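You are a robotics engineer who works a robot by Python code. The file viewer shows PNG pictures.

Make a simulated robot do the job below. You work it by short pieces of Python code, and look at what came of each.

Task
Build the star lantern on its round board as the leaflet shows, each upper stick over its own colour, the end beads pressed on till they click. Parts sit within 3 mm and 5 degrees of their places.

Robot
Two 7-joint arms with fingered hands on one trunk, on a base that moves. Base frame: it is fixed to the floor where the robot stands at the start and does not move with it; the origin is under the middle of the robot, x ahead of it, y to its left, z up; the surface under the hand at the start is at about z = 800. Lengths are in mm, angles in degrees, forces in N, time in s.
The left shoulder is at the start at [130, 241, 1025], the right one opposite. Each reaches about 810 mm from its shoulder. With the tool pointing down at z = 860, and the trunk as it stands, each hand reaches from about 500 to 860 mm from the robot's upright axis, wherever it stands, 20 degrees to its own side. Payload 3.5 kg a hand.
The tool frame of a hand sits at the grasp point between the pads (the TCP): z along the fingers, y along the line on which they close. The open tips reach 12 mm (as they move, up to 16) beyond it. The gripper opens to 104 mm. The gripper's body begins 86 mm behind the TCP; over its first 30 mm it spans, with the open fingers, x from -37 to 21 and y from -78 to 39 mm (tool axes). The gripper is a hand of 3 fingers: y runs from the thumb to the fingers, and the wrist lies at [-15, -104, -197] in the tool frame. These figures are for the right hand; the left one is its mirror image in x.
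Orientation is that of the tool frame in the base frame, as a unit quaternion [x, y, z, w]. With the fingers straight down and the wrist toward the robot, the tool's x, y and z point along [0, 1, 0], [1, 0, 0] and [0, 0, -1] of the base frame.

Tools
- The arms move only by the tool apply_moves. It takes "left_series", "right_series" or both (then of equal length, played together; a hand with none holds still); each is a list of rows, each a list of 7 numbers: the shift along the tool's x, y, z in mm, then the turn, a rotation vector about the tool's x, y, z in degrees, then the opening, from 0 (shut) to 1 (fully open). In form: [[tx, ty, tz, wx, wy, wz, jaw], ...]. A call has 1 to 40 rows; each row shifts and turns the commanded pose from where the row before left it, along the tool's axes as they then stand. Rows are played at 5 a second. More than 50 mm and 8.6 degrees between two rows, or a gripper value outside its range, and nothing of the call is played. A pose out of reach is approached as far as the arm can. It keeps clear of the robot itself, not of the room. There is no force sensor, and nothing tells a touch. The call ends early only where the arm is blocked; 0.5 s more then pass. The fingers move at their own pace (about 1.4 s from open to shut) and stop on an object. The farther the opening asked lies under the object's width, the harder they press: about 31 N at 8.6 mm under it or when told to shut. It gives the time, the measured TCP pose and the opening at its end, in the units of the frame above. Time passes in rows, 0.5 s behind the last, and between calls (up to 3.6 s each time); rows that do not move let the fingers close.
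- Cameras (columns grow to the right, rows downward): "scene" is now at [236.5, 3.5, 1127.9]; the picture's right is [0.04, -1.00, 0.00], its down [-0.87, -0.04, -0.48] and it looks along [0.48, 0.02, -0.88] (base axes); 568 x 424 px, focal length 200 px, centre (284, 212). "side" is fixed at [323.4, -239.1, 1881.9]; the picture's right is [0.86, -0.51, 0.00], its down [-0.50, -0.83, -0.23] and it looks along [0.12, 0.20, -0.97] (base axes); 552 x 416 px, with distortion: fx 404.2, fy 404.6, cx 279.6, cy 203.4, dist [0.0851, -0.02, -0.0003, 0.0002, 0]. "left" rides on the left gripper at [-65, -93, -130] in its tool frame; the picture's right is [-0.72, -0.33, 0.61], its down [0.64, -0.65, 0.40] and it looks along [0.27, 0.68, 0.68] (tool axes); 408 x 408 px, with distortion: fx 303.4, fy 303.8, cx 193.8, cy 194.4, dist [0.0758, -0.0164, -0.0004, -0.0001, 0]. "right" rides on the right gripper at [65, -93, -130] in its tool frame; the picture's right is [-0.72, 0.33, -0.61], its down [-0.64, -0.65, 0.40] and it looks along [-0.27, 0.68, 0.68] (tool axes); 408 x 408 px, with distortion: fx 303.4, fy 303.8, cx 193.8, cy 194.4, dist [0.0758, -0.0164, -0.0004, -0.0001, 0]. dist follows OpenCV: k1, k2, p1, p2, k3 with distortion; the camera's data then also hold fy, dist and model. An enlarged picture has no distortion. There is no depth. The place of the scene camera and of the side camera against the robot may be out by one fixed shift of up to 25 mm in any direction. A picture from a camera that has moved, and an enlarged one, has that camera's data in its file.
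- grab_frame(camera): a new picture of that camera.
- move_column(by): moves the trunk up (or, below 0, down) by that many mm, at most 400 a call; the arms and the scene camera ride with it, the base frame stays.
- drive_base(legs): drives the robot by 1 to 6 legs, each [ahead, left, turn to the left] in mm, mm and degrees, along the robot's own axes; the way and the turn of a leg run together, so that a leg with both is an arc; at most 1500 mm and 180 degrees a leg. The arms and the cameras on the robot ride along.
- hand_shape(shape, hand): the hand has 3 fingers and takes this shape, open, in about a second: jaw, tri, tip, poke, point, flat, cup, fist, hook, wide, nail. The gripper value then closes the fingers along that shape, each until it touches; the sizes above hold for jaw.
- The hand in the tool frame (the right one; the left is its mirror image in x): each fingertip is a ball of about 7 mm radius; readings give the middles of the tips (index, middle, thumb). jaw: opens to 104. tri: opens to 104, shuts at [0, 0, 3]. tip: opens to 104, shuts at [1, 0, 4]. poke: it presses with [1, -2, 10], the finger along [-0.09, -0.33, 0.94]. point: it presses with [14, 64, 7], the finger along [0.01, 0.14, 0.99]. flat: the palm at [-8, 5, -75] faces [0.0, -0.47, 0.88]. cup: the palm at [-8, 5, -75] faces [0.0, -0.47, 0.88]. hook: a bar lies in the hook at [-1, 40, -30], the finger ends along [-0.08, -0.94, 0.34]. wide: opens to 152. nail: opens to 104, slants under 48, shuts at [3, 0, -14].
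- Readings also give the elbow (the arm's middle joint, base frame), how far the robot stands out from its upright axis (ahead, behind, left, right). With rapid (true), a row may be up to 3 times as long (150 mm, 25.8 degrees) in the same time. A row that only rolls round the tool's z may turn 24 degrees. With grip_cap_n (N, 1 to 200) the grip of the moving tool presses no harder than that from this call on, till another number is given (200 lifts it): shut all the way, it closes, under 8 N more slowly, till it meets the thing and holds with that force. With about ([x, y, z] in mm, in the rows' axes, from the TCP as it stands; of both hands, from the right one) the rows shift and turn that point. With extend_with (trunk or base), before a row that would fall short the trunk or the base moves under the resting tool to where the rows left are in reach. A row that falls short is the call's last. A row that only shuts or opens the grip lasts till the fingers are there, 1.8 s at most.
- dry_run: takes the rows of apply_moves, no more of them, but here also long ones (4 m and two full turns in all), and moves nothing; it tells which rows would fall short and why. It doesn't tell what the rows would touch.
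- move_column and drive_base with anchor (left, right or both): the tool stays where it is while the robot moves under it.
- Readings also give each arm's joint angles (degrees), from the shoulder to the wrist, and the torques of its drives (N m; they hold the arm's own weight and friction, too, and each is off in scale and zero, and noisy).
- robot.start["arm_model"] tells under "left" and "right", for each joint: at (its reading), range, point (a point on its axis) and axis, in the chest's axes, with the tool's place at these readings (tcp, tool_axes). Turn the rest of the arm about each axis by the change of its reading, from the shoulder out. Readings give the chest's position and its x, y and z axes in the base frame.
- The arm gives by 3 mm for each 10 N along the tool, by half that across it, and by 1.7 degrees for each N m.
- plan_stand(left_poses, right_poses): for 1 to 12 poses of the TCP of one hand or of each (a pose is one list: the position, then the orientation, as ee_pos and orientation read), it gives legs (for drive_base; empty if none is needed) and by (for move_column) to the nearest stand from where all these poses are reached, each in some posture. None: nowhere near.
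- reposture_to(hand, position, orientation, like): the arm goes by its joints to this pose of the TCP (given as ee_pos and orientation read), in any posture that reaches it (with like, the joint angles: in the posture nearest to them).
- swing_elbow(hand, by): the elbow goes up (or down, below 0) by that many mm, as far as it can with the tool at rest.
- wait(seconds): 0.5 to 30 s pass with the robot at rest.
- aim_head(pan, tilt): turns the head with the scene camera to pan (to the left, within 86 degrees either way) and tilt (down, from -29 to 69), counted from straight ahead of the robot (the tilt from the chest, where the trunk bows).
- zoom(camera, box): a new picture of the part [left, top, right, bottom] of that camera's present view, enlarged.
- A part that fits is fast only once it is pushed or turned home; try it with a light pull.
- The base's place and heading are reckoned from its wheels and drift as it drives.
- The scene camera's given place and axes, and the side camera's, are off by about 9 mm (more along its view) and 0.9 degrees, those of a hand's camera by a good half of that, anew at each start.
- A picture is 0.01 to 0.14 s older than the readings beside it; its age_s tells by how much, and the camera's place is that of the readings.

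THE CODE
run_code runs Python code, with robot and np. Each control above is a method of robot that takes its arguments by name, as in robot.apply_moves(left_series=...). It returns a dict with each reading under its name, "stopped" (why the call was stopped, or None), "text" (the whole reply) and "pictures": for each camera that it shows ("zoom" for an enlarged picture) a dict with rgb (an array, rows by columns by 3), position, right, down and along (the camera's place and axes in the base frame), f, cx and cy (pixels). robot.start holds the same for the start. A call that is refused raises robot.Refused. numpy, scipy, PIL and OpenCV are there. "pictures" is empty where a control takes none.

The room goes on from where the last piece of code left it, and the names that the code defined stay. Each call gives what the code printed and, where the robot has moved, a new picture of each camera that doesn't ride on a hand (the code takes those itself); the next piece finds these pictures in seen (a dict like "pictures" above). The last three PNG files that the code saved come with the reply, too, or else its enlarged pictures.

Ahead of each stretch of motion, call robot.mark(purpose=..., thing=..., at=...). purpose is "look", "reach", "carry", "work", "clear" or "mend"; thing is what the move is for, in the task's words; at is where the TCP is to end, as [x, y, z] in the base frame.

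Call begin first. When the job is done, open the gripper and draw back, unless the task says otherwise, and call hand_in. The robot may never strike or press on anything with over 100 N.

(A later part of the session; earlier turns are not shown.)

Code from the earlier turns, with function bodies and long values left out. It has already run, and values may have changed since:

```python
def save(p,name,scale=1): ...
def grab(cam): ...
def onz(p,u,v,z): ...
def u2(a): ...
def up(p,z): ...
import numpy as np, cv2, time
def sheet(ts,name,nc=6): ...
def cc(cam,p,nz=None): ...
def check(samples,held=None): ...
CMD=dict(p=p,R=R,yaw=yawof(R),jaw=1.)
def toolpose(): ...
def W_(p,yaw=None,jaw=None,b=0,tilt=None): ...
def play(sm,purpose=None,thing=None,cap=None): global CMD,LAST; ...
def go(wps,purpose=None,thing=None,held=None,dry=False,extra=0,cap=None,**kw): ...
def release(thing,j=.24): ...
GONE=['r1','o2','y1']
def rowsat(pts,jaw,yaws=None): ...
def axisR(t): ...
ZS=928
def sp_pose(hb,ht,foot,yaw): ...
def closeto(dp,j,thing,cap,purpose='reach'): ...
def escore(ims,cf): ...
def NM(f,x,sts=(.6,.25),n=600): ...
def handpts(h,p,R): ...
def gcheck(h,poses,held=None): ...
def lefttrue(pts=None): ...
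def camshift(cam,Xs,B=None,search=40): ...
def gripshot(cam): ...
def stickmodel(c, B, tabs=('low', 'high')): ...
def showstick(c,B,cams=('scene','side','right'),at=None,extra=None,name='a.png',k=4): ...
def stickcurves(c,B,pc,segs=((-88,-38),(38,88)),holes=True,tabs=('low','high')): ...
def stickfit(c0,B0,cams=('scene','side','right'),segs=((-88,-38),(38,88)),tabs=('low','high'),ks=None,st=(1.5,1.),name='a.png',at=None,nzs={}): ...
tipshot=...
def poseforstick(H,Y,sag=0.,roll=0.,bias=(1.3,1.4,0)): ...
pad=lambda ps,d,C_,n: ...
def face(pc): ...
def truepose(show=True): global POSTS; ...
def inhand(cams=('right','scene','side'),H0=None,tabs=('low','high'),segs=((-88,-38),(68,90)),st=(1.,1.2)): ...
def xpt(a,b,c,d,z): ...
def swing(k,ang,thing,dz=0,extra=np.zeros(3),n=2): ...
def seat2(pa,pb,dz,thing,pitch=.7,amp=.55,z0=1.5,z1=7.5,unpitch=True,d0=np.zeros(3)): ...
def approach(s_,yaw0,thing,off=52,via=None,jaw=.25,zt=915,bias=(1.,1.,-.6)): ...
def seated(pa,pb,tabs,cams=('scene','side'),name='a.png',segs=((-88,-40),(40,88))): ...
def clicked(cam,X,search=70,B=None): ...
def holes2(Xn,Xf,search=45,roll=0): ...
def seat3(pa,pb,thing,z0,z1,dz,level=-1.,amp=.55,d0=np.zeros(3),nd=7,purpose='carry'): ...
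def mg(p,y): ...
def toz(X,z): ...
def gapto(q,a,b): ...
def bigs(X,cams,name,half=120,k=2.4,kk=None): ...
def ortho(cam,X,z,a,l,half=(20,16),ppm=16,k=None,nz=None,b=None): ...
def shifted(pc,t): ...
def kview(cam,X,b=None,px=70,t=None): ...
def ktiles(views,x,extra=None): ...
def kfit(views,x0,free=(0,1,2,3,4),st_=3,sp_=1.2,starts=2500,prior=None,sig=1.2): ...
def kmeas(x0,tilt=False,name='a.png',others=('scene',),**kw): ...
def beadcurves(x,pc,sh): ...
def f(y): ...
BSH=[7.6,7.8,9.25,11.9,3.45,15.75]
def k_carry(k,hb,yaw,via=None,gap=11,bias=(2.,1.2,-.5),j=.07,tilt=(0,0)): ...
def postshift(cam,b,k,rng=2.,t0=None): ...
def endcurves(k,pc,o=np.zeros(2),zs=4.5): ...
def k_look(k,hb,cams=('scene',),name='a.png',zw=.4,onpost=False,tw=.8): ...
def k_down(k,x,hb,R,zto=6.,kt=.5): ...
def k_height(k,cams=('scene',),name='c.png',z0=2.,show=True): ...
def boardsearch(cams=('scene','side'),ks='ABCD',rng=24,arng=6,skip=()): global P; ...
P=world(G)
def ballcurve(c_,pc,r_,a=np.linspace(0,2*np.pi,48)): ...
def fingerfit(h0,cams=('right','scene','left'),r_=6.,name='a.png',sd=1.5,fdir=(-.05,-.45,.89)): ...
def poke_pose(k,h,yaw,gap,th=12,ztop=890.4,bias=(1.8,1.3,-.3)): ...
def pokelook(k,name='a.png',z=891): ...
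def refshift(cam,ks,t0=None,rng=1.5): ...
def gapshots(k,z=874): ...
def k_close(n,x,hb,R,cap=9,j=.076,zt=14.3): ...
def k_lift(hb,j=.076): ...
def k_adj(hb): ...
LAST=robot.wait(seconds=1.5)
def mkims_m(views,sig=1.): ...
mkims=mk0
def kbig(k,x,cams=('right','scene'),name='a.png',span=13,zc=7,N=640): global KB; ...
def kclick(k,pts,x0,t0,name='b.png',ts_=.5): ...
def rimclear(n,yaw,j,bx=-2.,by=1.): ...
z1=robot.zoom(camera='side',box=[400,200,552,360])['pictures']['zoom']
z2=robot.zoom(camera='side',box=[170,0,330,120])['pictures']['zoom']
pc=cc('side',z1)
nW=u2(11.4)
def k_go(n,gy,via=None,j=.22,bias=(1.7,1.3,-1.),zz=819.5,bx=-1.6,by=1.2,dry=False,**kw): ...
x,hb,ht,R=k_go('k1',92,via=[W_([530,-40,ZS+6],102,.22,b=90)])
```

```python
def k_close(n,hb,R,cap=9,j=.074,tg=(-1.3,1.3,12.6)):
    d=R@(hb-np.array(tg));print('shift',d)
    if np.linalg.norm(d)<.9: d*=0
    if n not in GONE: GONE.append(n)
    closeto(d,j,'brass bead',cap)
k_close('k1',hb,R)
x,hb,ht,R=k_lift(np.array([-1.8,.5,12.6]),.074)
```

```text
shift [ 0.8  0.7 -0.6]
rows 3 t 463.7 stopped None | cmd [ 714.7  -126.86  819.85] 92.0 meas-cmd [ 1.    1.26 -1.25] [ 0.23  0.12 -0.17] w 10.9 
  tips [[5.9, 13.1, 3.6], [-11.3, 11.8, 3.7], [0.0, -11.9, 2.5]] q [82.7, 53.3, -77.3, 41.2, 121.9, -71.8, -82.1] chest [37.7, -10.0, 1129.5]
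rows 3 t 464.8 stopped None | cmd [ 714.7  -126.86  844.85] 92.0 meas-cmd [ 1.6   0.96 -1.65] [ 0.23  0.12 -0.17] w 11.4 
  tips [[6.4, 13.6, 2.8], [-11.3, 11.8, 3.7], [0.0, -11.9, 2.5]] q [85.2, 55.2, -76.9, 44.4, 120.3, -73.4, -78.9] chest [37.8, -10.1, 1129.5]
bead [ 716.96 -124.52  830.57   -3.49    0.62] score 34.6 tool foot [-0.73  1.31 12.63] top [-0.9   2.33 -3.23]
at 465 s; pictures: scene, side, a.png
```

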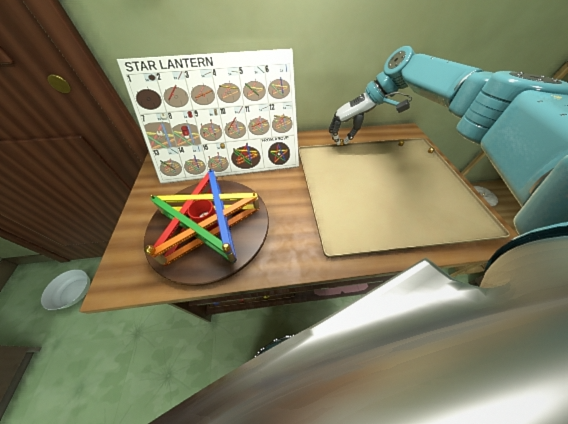

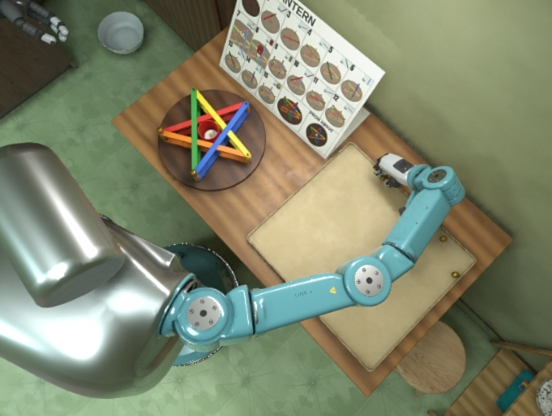

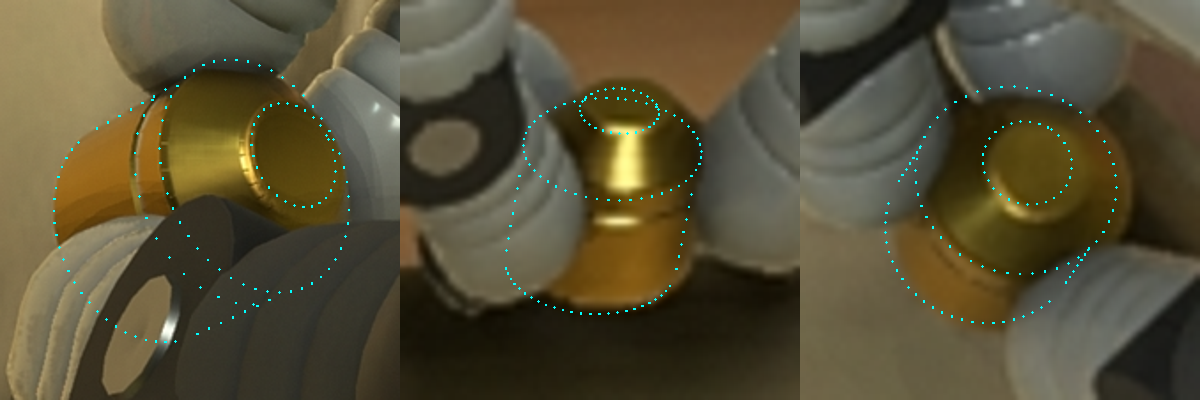

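```python
def k_inhand(x,hb,cams=('scene','side'),name='c.png'):
    p,R=toolpose();V=[kview('right',x[:3]+[0,0,8])]+[kview(c,x[:3]+[0,0,8],px=35) for c in cams];ims=mkims(V,1.1)
    def f(w):
        s=escore(ims[:1],lambda pc:beadcurves(w[:5],pc,BSH))
        for i,im in enumerate(ims[1:]): s+=escore([im],lambda pc:beadcurves(np.r_[w[:3]+w[5+3*i:8+3*i],w[3:5]],pc,BSH))
        return -s+.5*w[5:]@w[5:]+.3*(((w[:3]-p)@R)[2]-hb[2])**2+.02*w[3:5]@w[3:5]
    rs=np.random.RandomState(0);w0=np.r_[x,np.zeros(3*len(cams))];sd=np.r_[.3,.3,.3,1.5,1.5,.6*np.ones(3*len(cams))]
    g=sorted([w0]+[w0+rs.randn(len(w0))*sd for i in range(800)],key=f);w=min((NM(f,a,(.4,.15),800) for a in g[:3]),key=f)
    ts=ktiles(V[:1],w[:5])
    for i,v in enumerate(V[1:]): ts+=ktiles([v],np.r_[w[:3]+w[5+3*i:8+3*i],w[3:5]])
    sheet(ts,name,3);hb=(w[:3]-p)@R;ht=hb+15.9*axisR(w[3:5])[:,2]@R
    with np.printoptions(precision=2): print('tilt',w[3:5],'tool foot',hb,'top',ht,'shifts',w[5:])
    return hb,ht
hb,ht=k_inhand(x,hb)
_,t=sp_pose(hb,ht,np.zeros(3),106);print(t)
k_carry('D',hb,106,j=.074,tilt=t*.6,gap=10,via=[W_([545,10,ZS+8],98,.074,b=70)])
x,hb,R=k_look('D',hb,cams=('scene',))
kbig('D',x,name='b.png',span=15)
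```

```text
tilt [-6.3   1.26] tool foot [-0.4   0.44 11.83] top [-0.78  2.24 -3.96] shifts [ 0.06 -0.1   0.18  0.47 -0.7   0.03]
[6.6 0.5]
rows 22 t 469.7 stopped None | cmd [407.96 344.25 903.67] 106.0 meas-cmd [0.94 0.45 0.43] [ 0.02  0.15 -0.01] w 11.3 
  tips [[5.8, 12.3, 3.6], [-11.0, 11.3, 3.3], [-0.4, -11.9, 3.1]] q [96.0, 5.4, -87.5, 66.4, 94.7, -49.8, -17.2] chest [39.7, -10.7, 1129.9]
scene shift [0.25 0.2  0.38] 22.8
hand shift [ 1.08 -0.06 -0.29] (alone [ 1.01 -0.35  0.03] ) | foot-post [ 0.81  0.79 20.98] tilt [5.32 0.79] tool foot [-1.63  1.76 11.8 ] score 132.6
at 470 s; pictures: scene, side, c.png, a.png, b.png
```

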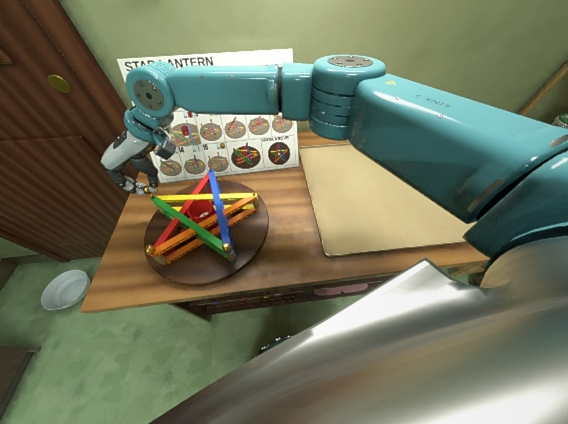

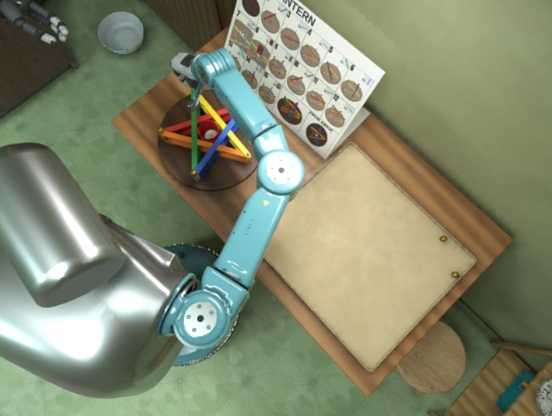

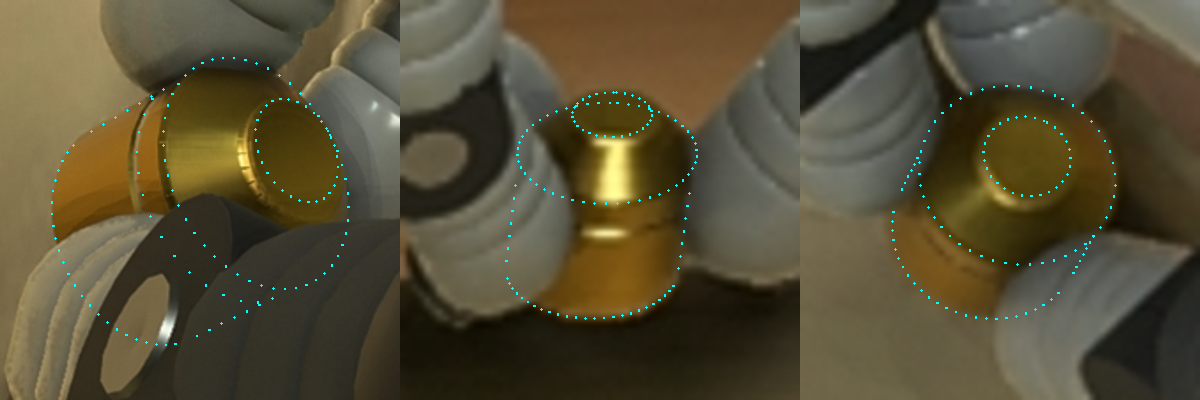

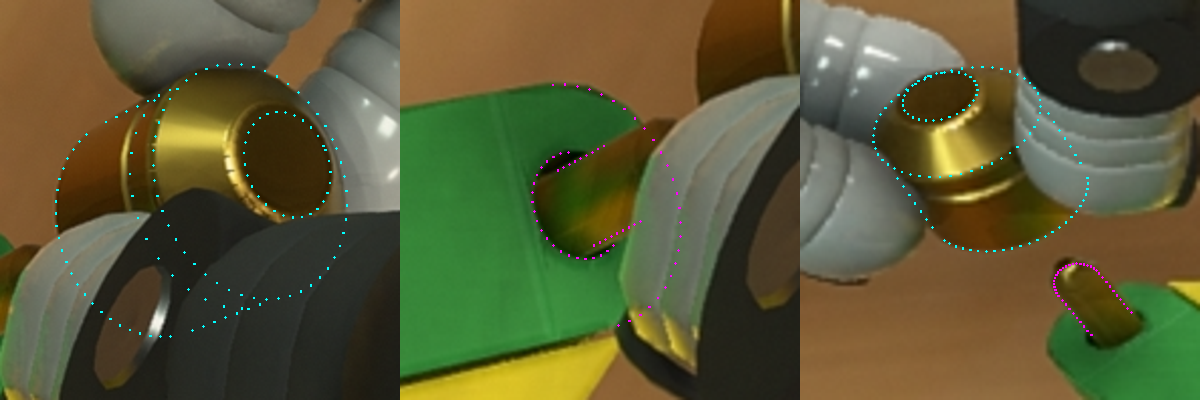

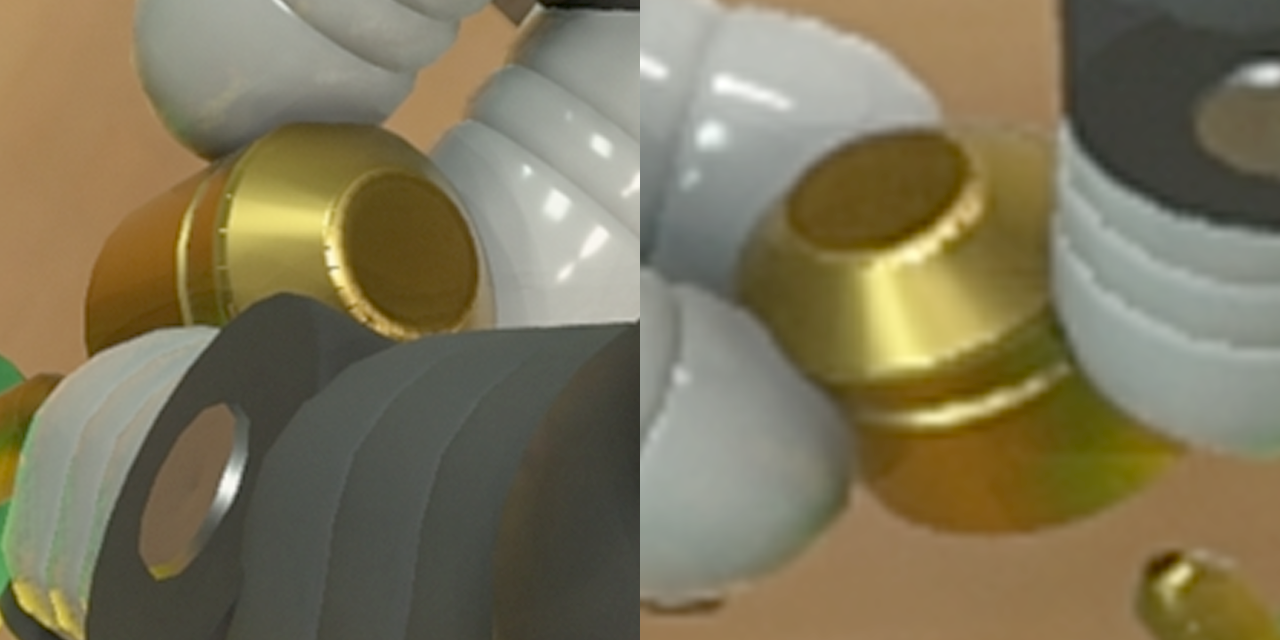

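```python
k_down('D',x,hb,R,zto=5.8,kt=.85)
x2,hb2,R=k_look('D',hb,onpost=True,zw=.2)
kbig('D',x2,name='b.png',span=16)
```

```text
corr [-0.9  0.1  0. ] [-4.5 -0.7]
rows 6 t 471.1 stopped None | cmd [407.02 344.39 888.49] 106.0 meas-cmd [1.48 1.41 1.31] [-0.06 -0.17 -0.01] w 11.3 
  tips [[5.8, 12.3, 3.6], [-11.0, 11.3, 3.3], [-0.4, -11.9, 3.1]] q [96.0, 1.5, -88.5, 60.9, 95.0, -53.6, -18.3] chest [39.7, -10.7, 1129.9]
scene shift [0.25 0.2  0.38] 0
hand shift [ 1.32 -1.4  -0.37] (alone [0. 0. 0.] ) | foot-post [-1.54 -0.97  7.89] tilt [-0.1  -1.28] tool foot [ 0.81  1.84 10.31] score 102.8
at 471 s; pictures: scene, side, a.png, b.png
```

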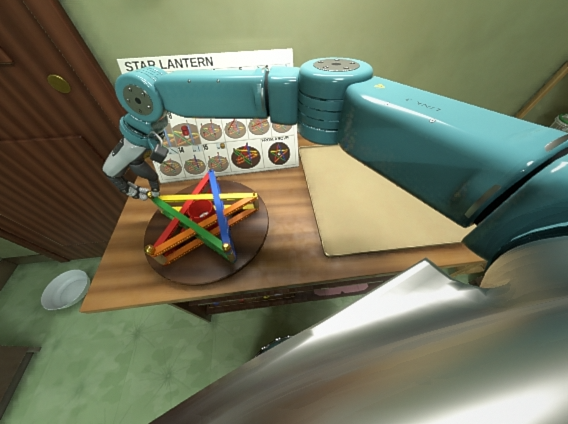

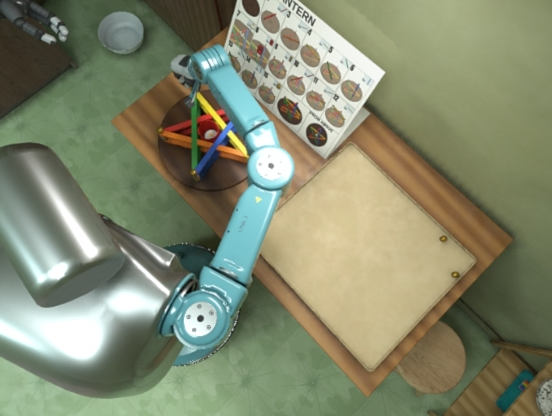

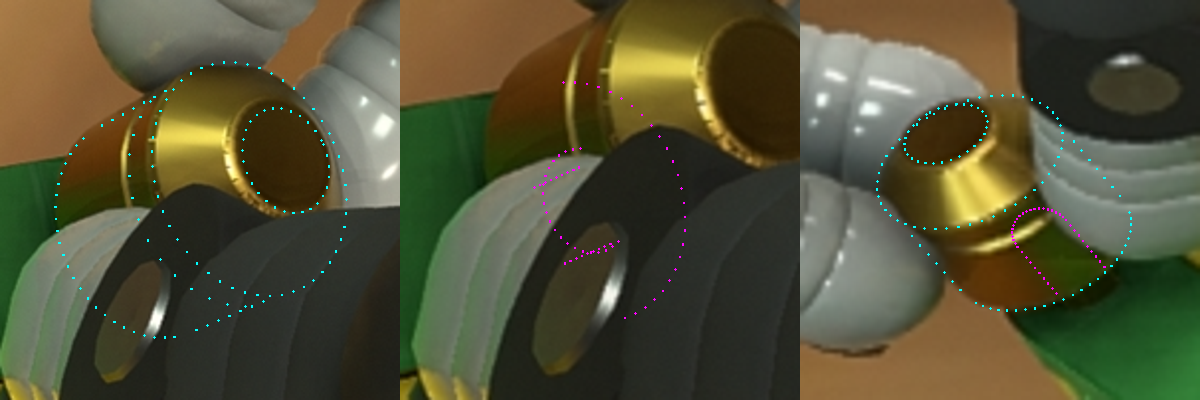

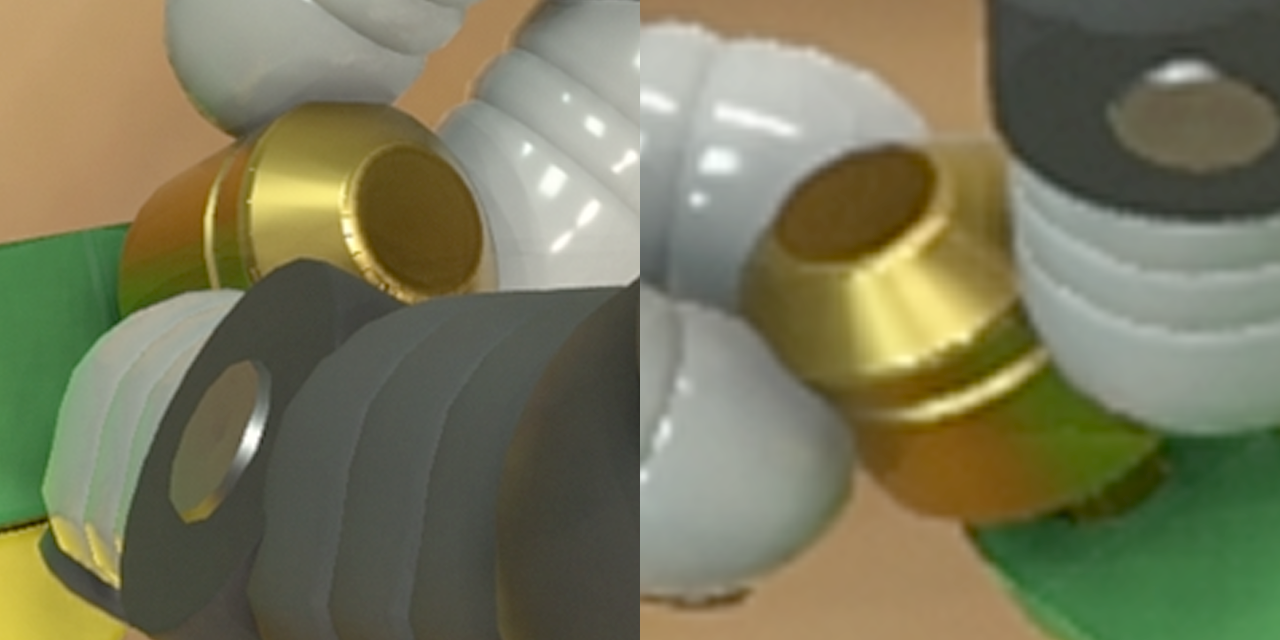

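```python
c=CMD['p']+[.6,-.1,0]
play(rowsat([c-[0,0,1.2],c-[0,0,2.4]],CMD['jaw']),'carry','brass bead')
y,_=k_height('D',cams=('scene',))
kbig('D',np.r_[P['Dt'][:2],875.5,0,0],name='b.png',span=16)
```

```text
rows 2 t 471.8 stopped None | cmd [407.62 344.29 886.09] 106.0 meas-cmd [ 1.28  1.71 -0.19] [-0.06 -0.17 -0.01] w 11.3 
  tips [[5.8, 12.3, 3.6], [-11.0, 11.3, 3.3], [-0.4, -11.9, 3.1]] q [95.7, 1.5, -88.5, 60.7, 94.9, -53.4, -18.5] chest [39.7, -10.7, 1129.9]
D foot above stick [ 4.26 -0.06  0.05 -0.11 -0.97] score 63.9
at 472 s; pictures: scene, side, c.png, b.png
```

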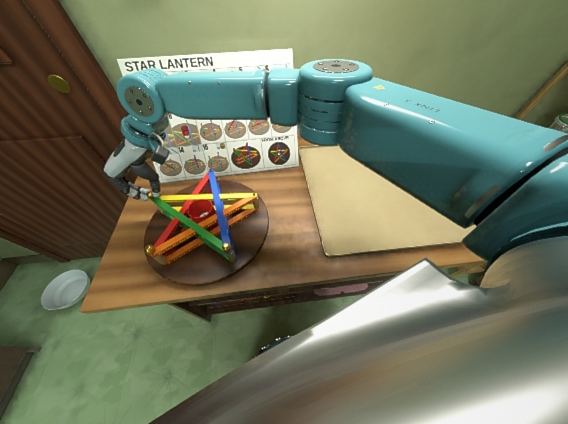

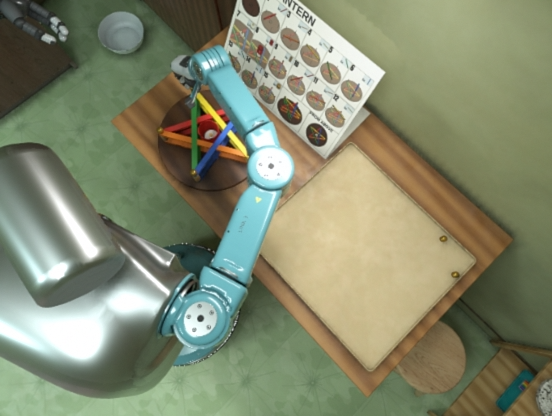

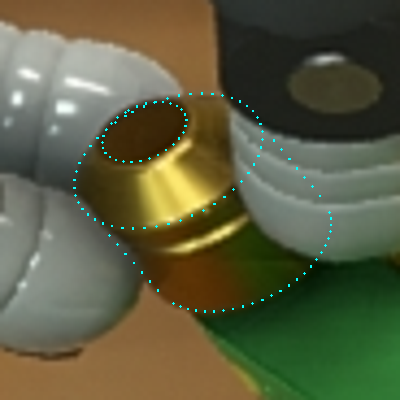

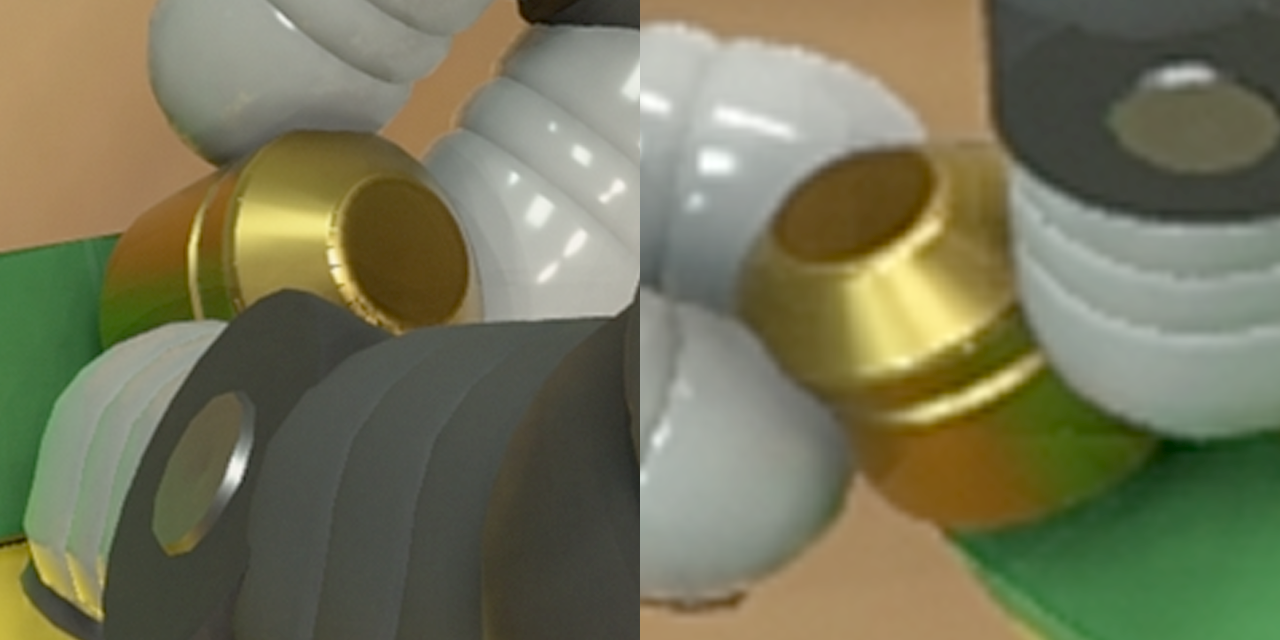

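```python
release('brass bead',.21)
k_height('D',cams=('scene',),show=False)
x,hb,ht,R=k_go('k3',32,via=[W_([545,0,ZS+6],90,.21,b=70)],j=.19,zz=828.5,bx=-4.,by=1.)
p,R=toolpose();tips=np.array(LAST['right_fingertips'])
tipshot('right',p,R,tips,('right','scene','side'),up(P['k3'],816),name='b.png')
```

```text
rows 1 t 473.2 stopped None | cmd [407.62 344.29 886.09] 106.0 meas-cmd [ 1.48  1.71 -0.39] [-0.06 -0.17 -0.01] w 22.8 
  tips [[6.8, 17.0, 2.9], [-11.2, 17.6, 2.8], [0.8, -18.2, 3.4]] q [95.7, 1.5, -88.5, 60.7, 94.9, -53.4, -18.6] chest [39.7, -10.7, 1129.9]
D foot above stick [ 3.79 -0.1   0.07  0.22 -0.64] score 65.2
rows 27 t 478.9 stopped None | cmd [ 729.17 -428.16  829.5 ] 32.0 meas-cmd [ 2.13  2.46 -2.  ] [-0.06 -0.1   0.26] w 20.3 
  tips [[5.7, 16.8, 4.3], [-10.9, 16.9, 3.5], [0.8, -18.2, 3.4]] q [86.2, 83.4, -99.0, 44.5, 139.4, -47.5, -58.8] chest [39.0, -11.2, 1127.2]
bead [ 733.03 -430.52  805.95    0.      0.  ] score 37.4 tool foot [-4.96 -1.13 21.56] top [-4.99 -1.11  5.66]
at 479 s; pictures: scene, side, a.png, b.png
```

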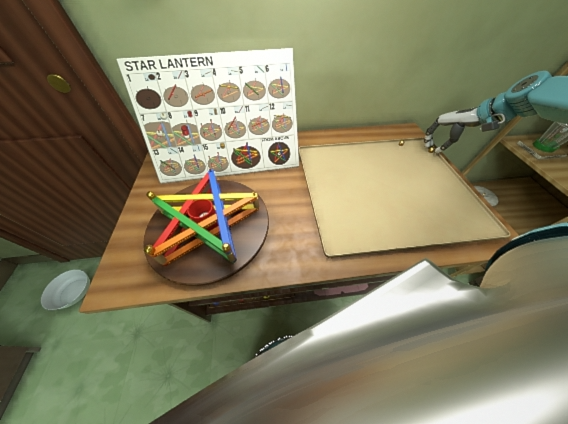

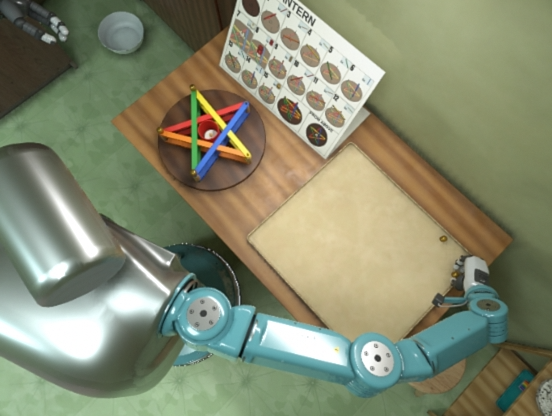

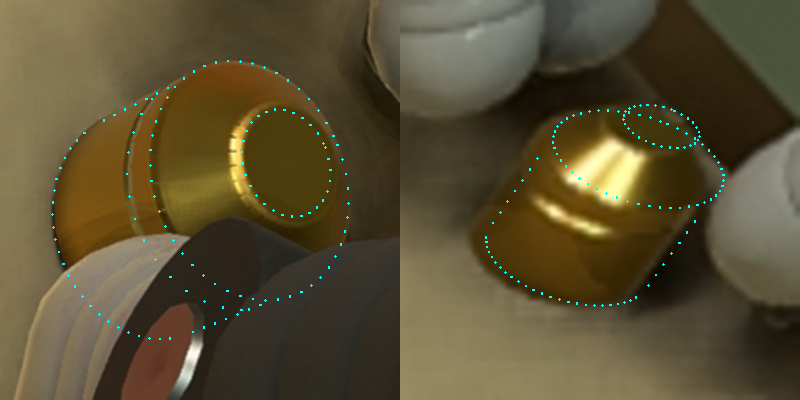

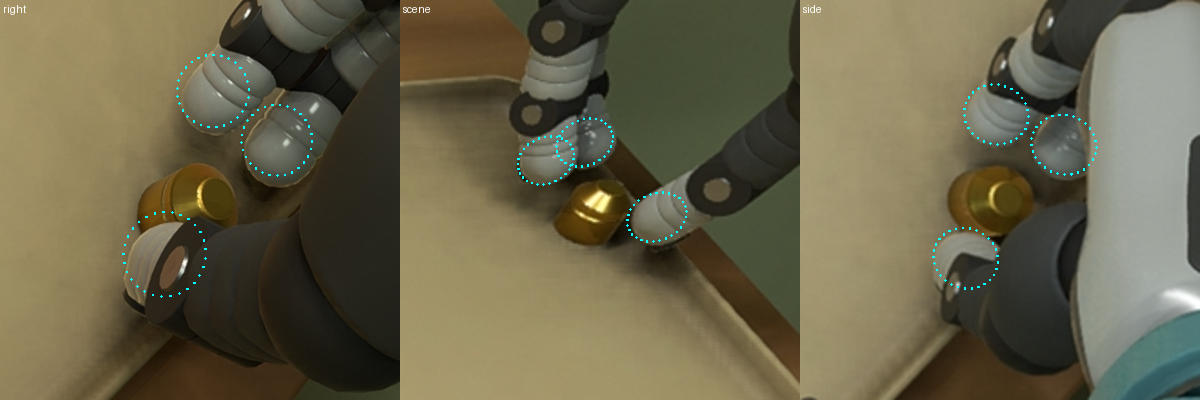

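```python
d=R@(hb-np.array([-3.5,1.,12.9]));c=CMD['p'].copy();dl=np.r_[d[:2],0]
play(rowsat([c+dl+[0,0,d[2]*.15],c+dl+[0,0,d[2]*.6],c+d],CMD['jaw']),'reach','brass bead')
x,hb,ht,R=kmeas(np.r_[x[:3],0,0],sp_=1.,prior=lambda x:.3*(x[2]-805.8)**2,others=('scene','side'))
p,R=toolpose();tips=np.array(LAST['right_fingertips'])
tipshot('right',p,R,tips,('right','scene','side'),up(P['k3'],816),name='b.png')
```

```text
rows 3 t 480.0 stopped None | cmd [ 728.16 -430.54  820.84] 32.0 meas-cmd [ 3.44  2.34 -1.74] [-0.06 -0.1   0.1 ] w 20.4 
  tips [[5.7, 16.8, 4.3], [-10.9, 16.9, 3.5], [2.3, -17.4, 2.6]] q [84.0, 82.7, -99.0, 43.1, 142.2, -47.0, -61.0] chest [38.7, -11.0, 1127.2]
bead [ 732.07 -429.28  807.14    0.      0.  ] score 47.5 tool foot [-1.14 -0.19 11.96] top [-1.17 -0.17 -3.94]
at 480 s; pictures: scene, side, a.png, b.png
```

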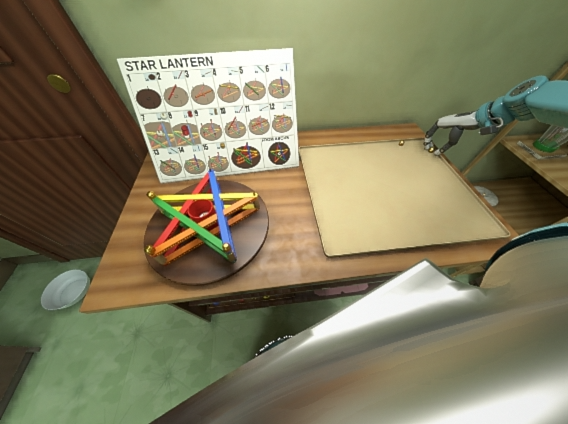

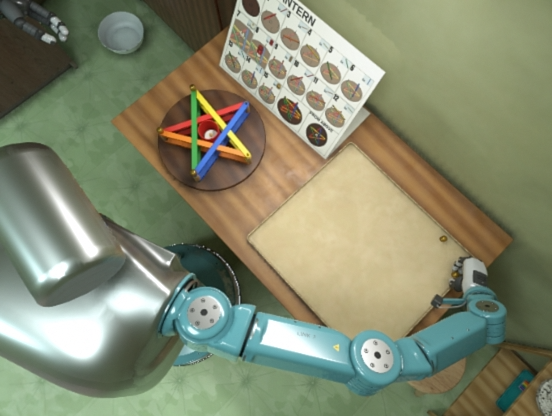

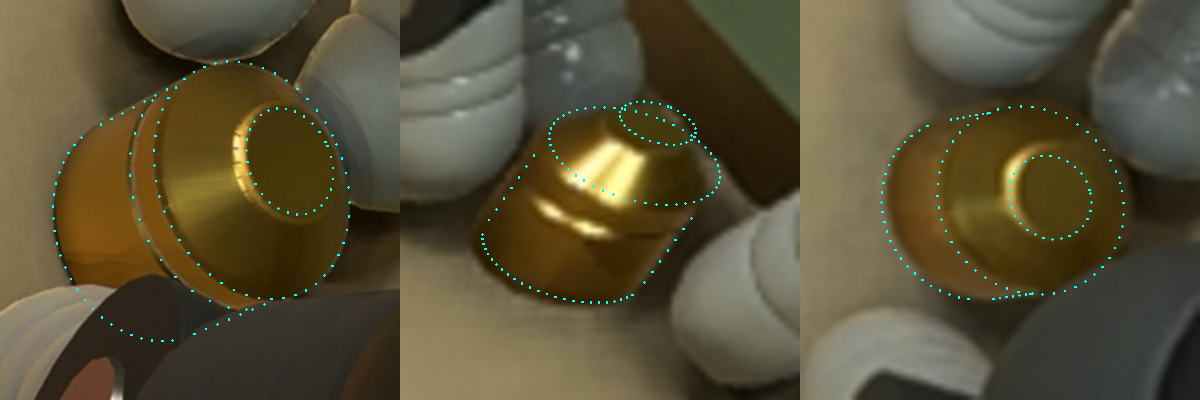

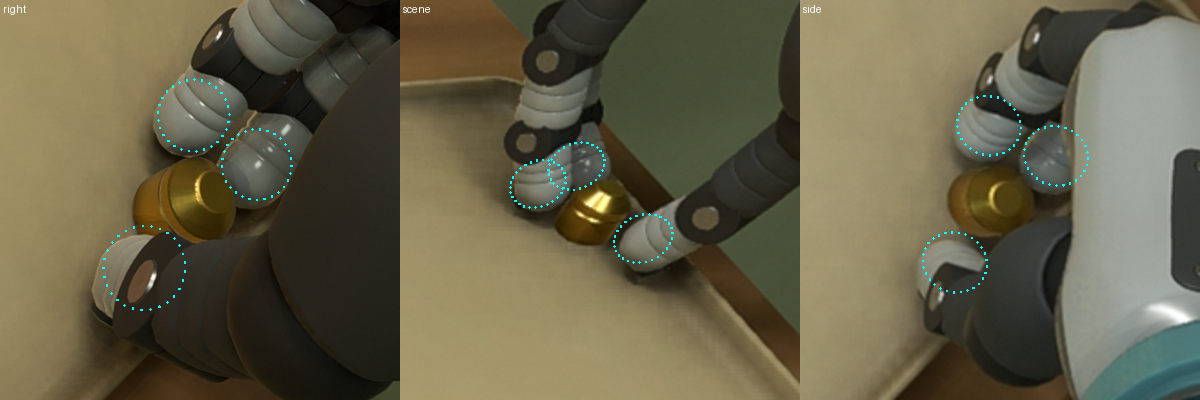

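```python
k_close('k3',np.array([-1.6,.45,12.9]),R,tg=(-3.3,.9,12.9))
x,hb,ht,R=kmeas(np.r_[x[:3],0,0],tilt=True,sp_=1.,st_=2,prior=lambda x:.3*(x[2]-805.8)**2+.03*x[3:]@x[3:],others=('scene','side'),name='b.png')
```

```text
shift [-1.3  1.2 -0. ]
rows 3 t 481.2 stopped None | cmd [ 726.88 -429.34  820.84] 32.0 meas-cmd [ 0.52  0.94 -1.24] [-0.06 -0.1   0.1 ] w 12.5 
  tips [[6.2, 11.8, 3.3], [-11.2, 12.0, 2.8], [-0.3, -11.5, 2.0]] q [84.1, 83.2, -98.9, 44.3, 141.7, -46.5, -60.5] chest [39.0, -11.2, 1127.3]
bead [ 731.13 -429.06  805.82    1.57   -1.48] score 33.7 tool foot [-2.52  2.79 13.79] top [-2.7   2.23 -2.1 ]
at 481 s; pictures: scene, side, b.png
```

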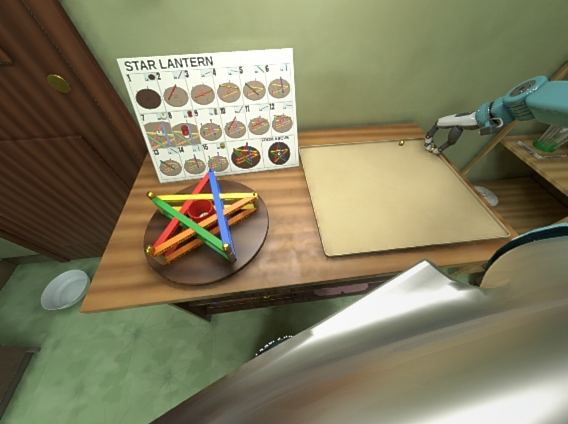

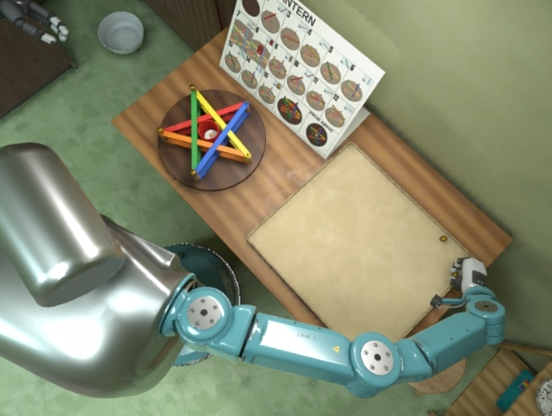

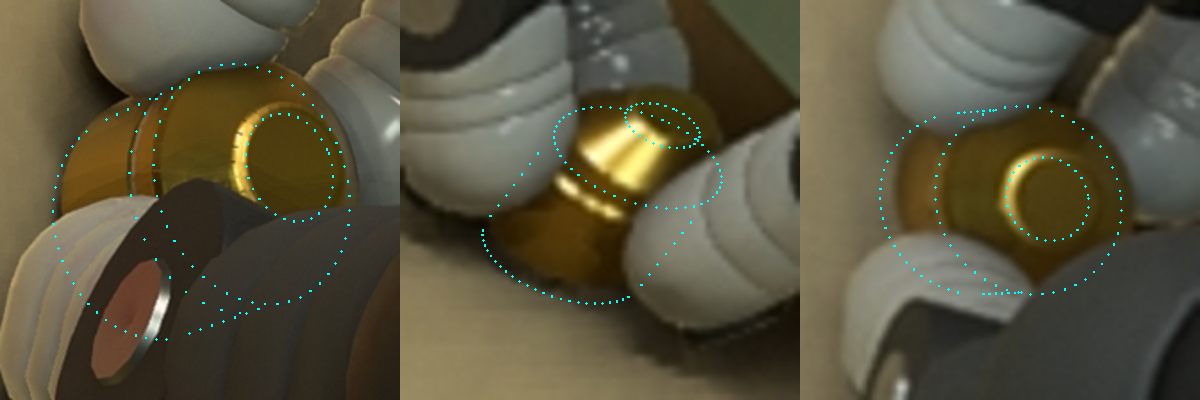

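```python
x,hb,ht,R=k_lift(np.array([-2.3,1.8,12.6]),.074)
```

```text
rows 3 t 482.2 stopped None | cmd [ 726.88 -429.34  845.84] 32.0 meas-cmd [ 1.92  1.54 -2.14] [ 0.04 -0.16  0.1 ] w 11.6 
  tips [[6.2, 11.0, 2.8], [-12.6, 11.6, 4.8], [-0.3, -11.5, 2.0]] q [88.2, 85.4, -97.0, 47.0, 134.3, -49.0, -55.6] chest [38.9, -11.2, 1127.3]
bead [ 733.5  -429.61  831.45    0.6    -2.82] score 35.5 tool foot [-4.02  2.99 12.26] top [-3.76  2.28 -3.62]
at 482 s; pictures: scene, side, a.png
```

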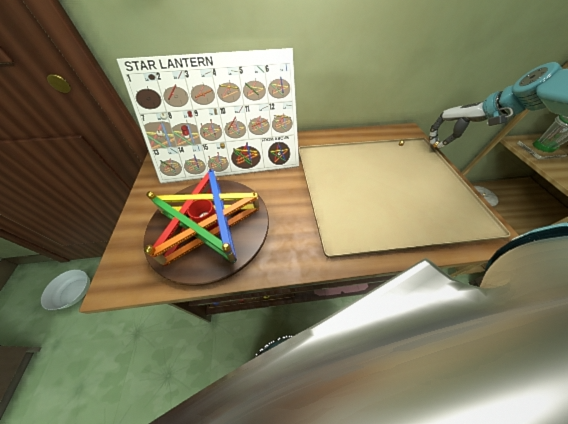

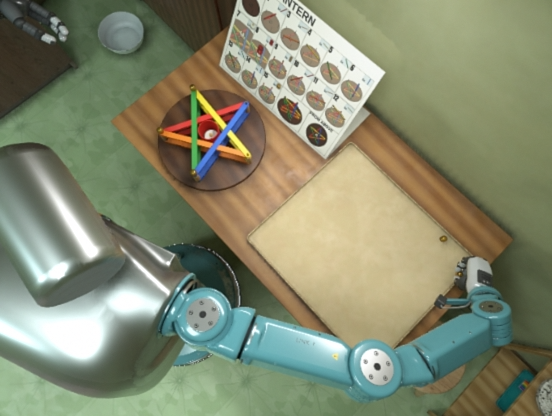

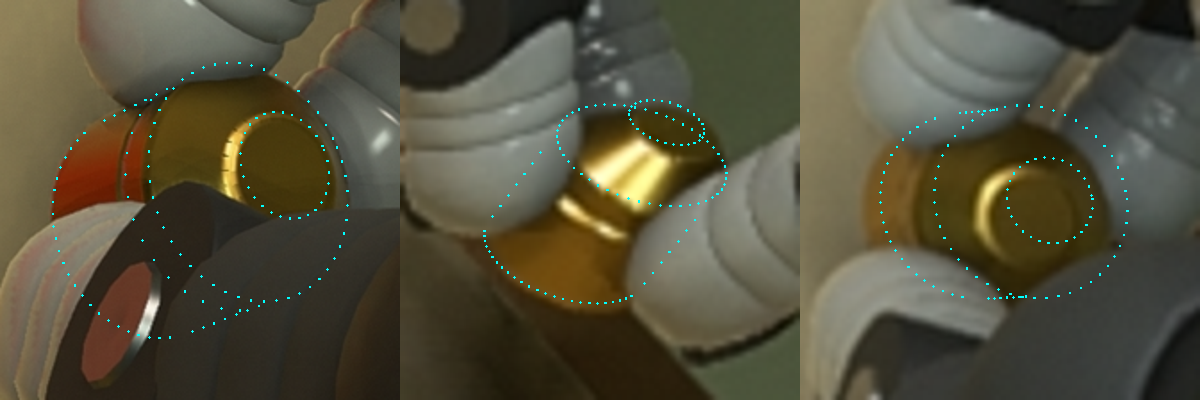

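```python
hb=np.array([-2.8,2.,12.])
k_carry('A',hb,102,j=.074,gap=10,via=[W_([520,-20,ZS+8],86,.074,b=90)],bias=(1.8,1.,0))
x,hb,R=k_look('A',hb,cams=('scene',))
kbig('A',x,name='b.png',span=15)
```

```text
rows 25 t 487.5 stopped None | cmd [506.33 235.87 903.4 ] 102.0 meas-cmd [ 0.97 -0.37 -0.5 ] [ 0.25 -0.2  -0.29] w 10.2 
  tips [[5.4, 10.0, 3.3], [-10.7, 12.5, 3.1], [0.5, -10.3, 2.6]] q [96.5, 24.1, -86.6, 74.4, 99.3, -55.4, -24.0] chest [39.8, -11.1, 1127.9]
scene shift [ 0.07 -0.02  0.06] 27.6
hand shift [1.16 0.54 0.38] (alone [1.11 0.69 0.9 ] ) | foot-post [-0.13  2.03 20.14] tilt [8.14 2.39] tool foot [-2.86  4.86 11.97] score 110.9
at 488 s; pictures: scene, side, a.png, b.png
```

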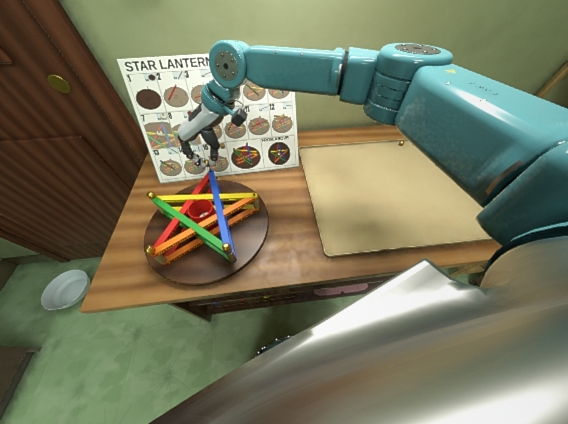

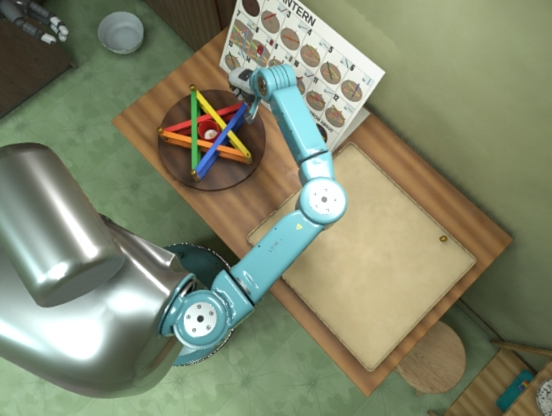

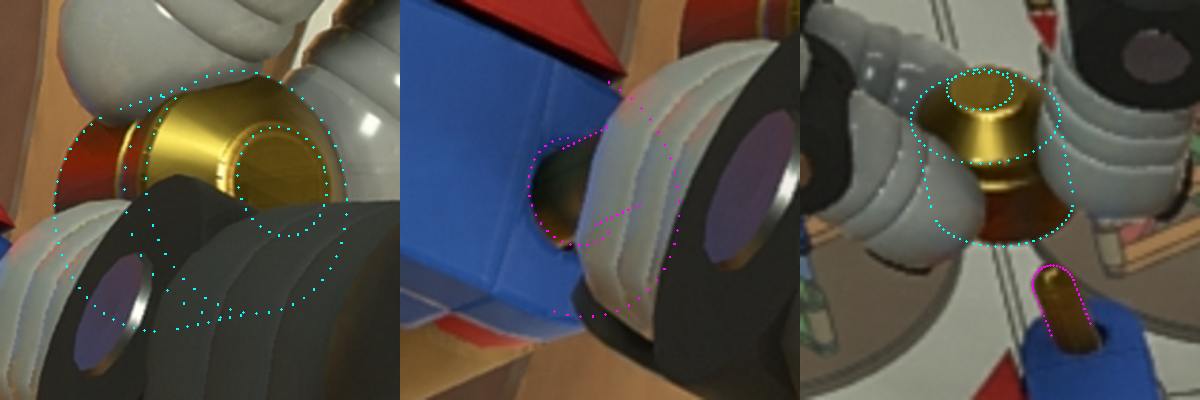

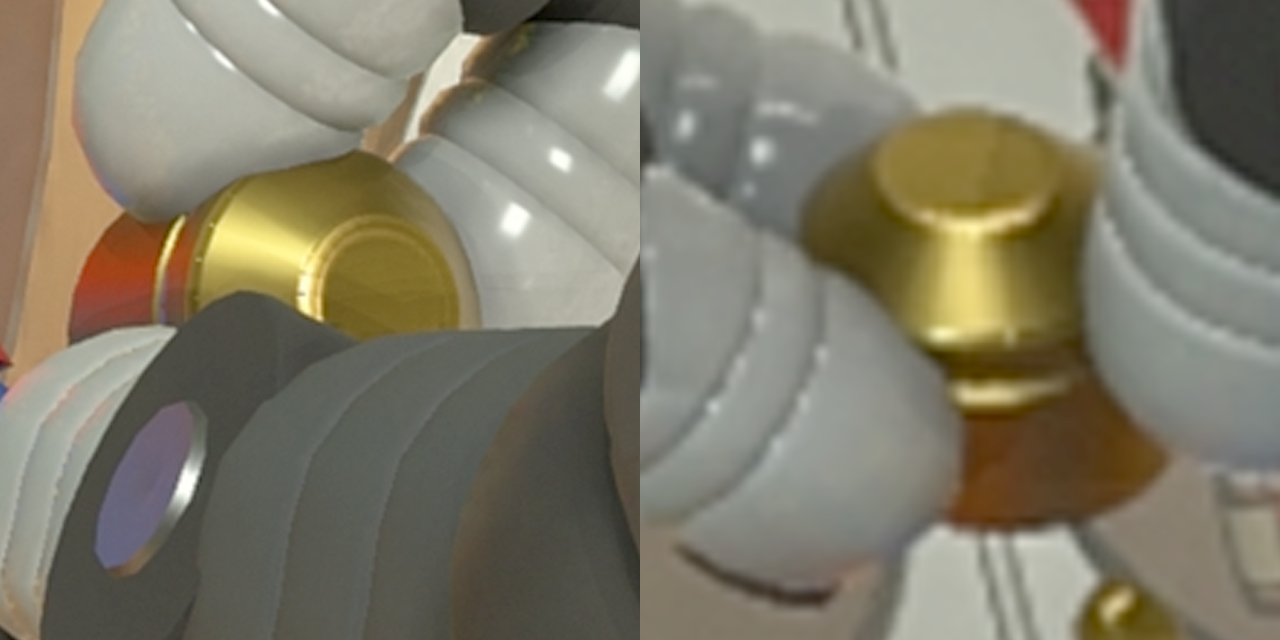

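```python
def k_align(k,x,hb,R,h=12.5,kt=.85):
    p=x[:3]-R@hb;dt=-x[3:5]*kt
    e=up(P[k+'t'],871.2+h)-(p+axisR(dt)@R@hb);c=CMD['p'].copy();t0=CMD['tilt'].copy();print('corr',e,dt)
    play(np.array([np.r_[c+e*f_,CMD['yaw'],CMD['jaw'],t0+dt*f_] for f_ in (.3,.7,1.)]),'carry','brass bead')
k_align('A',x,hb,R)
x,hb,R=k_look('A',hb,cams=('scene',))
kbig('A',x,name='b.png',span=17,zc=4)
```

```text
corr [-0.3 -0.6 -7.1] [-6.9 -2. ]
rows 3 t 488.5 stopped None | cmd [506.03 235.32 896.25] 102.0 meas-cmd [2.47 1.68 0.55] [ 0.22 -0.05  0.08] w 10.2 
  tips [[5.4, 10.0, 3.3], [-10.7, 12.5, 3.1], [0.5, -10.3, 1.6]] q [98.5, 19.4, -89.0, 69.6, 98.1, -60.8, -22.9] chest [39.7, -11.0, 1127.9]
scene shift [1.29 0.76 1.85] 22.7
hand shift [ 0.16 -2.1  -0.54] (alone [ 1.01 -0.46  0.1 ] ) | foot-post [-1.4  -3.45 13.38] tilt [-1.51  0.33] tool foot [-0.47  2.37 11.49] score 93.5
at 488 s; pictures: scene, side, a.png, b.png
```

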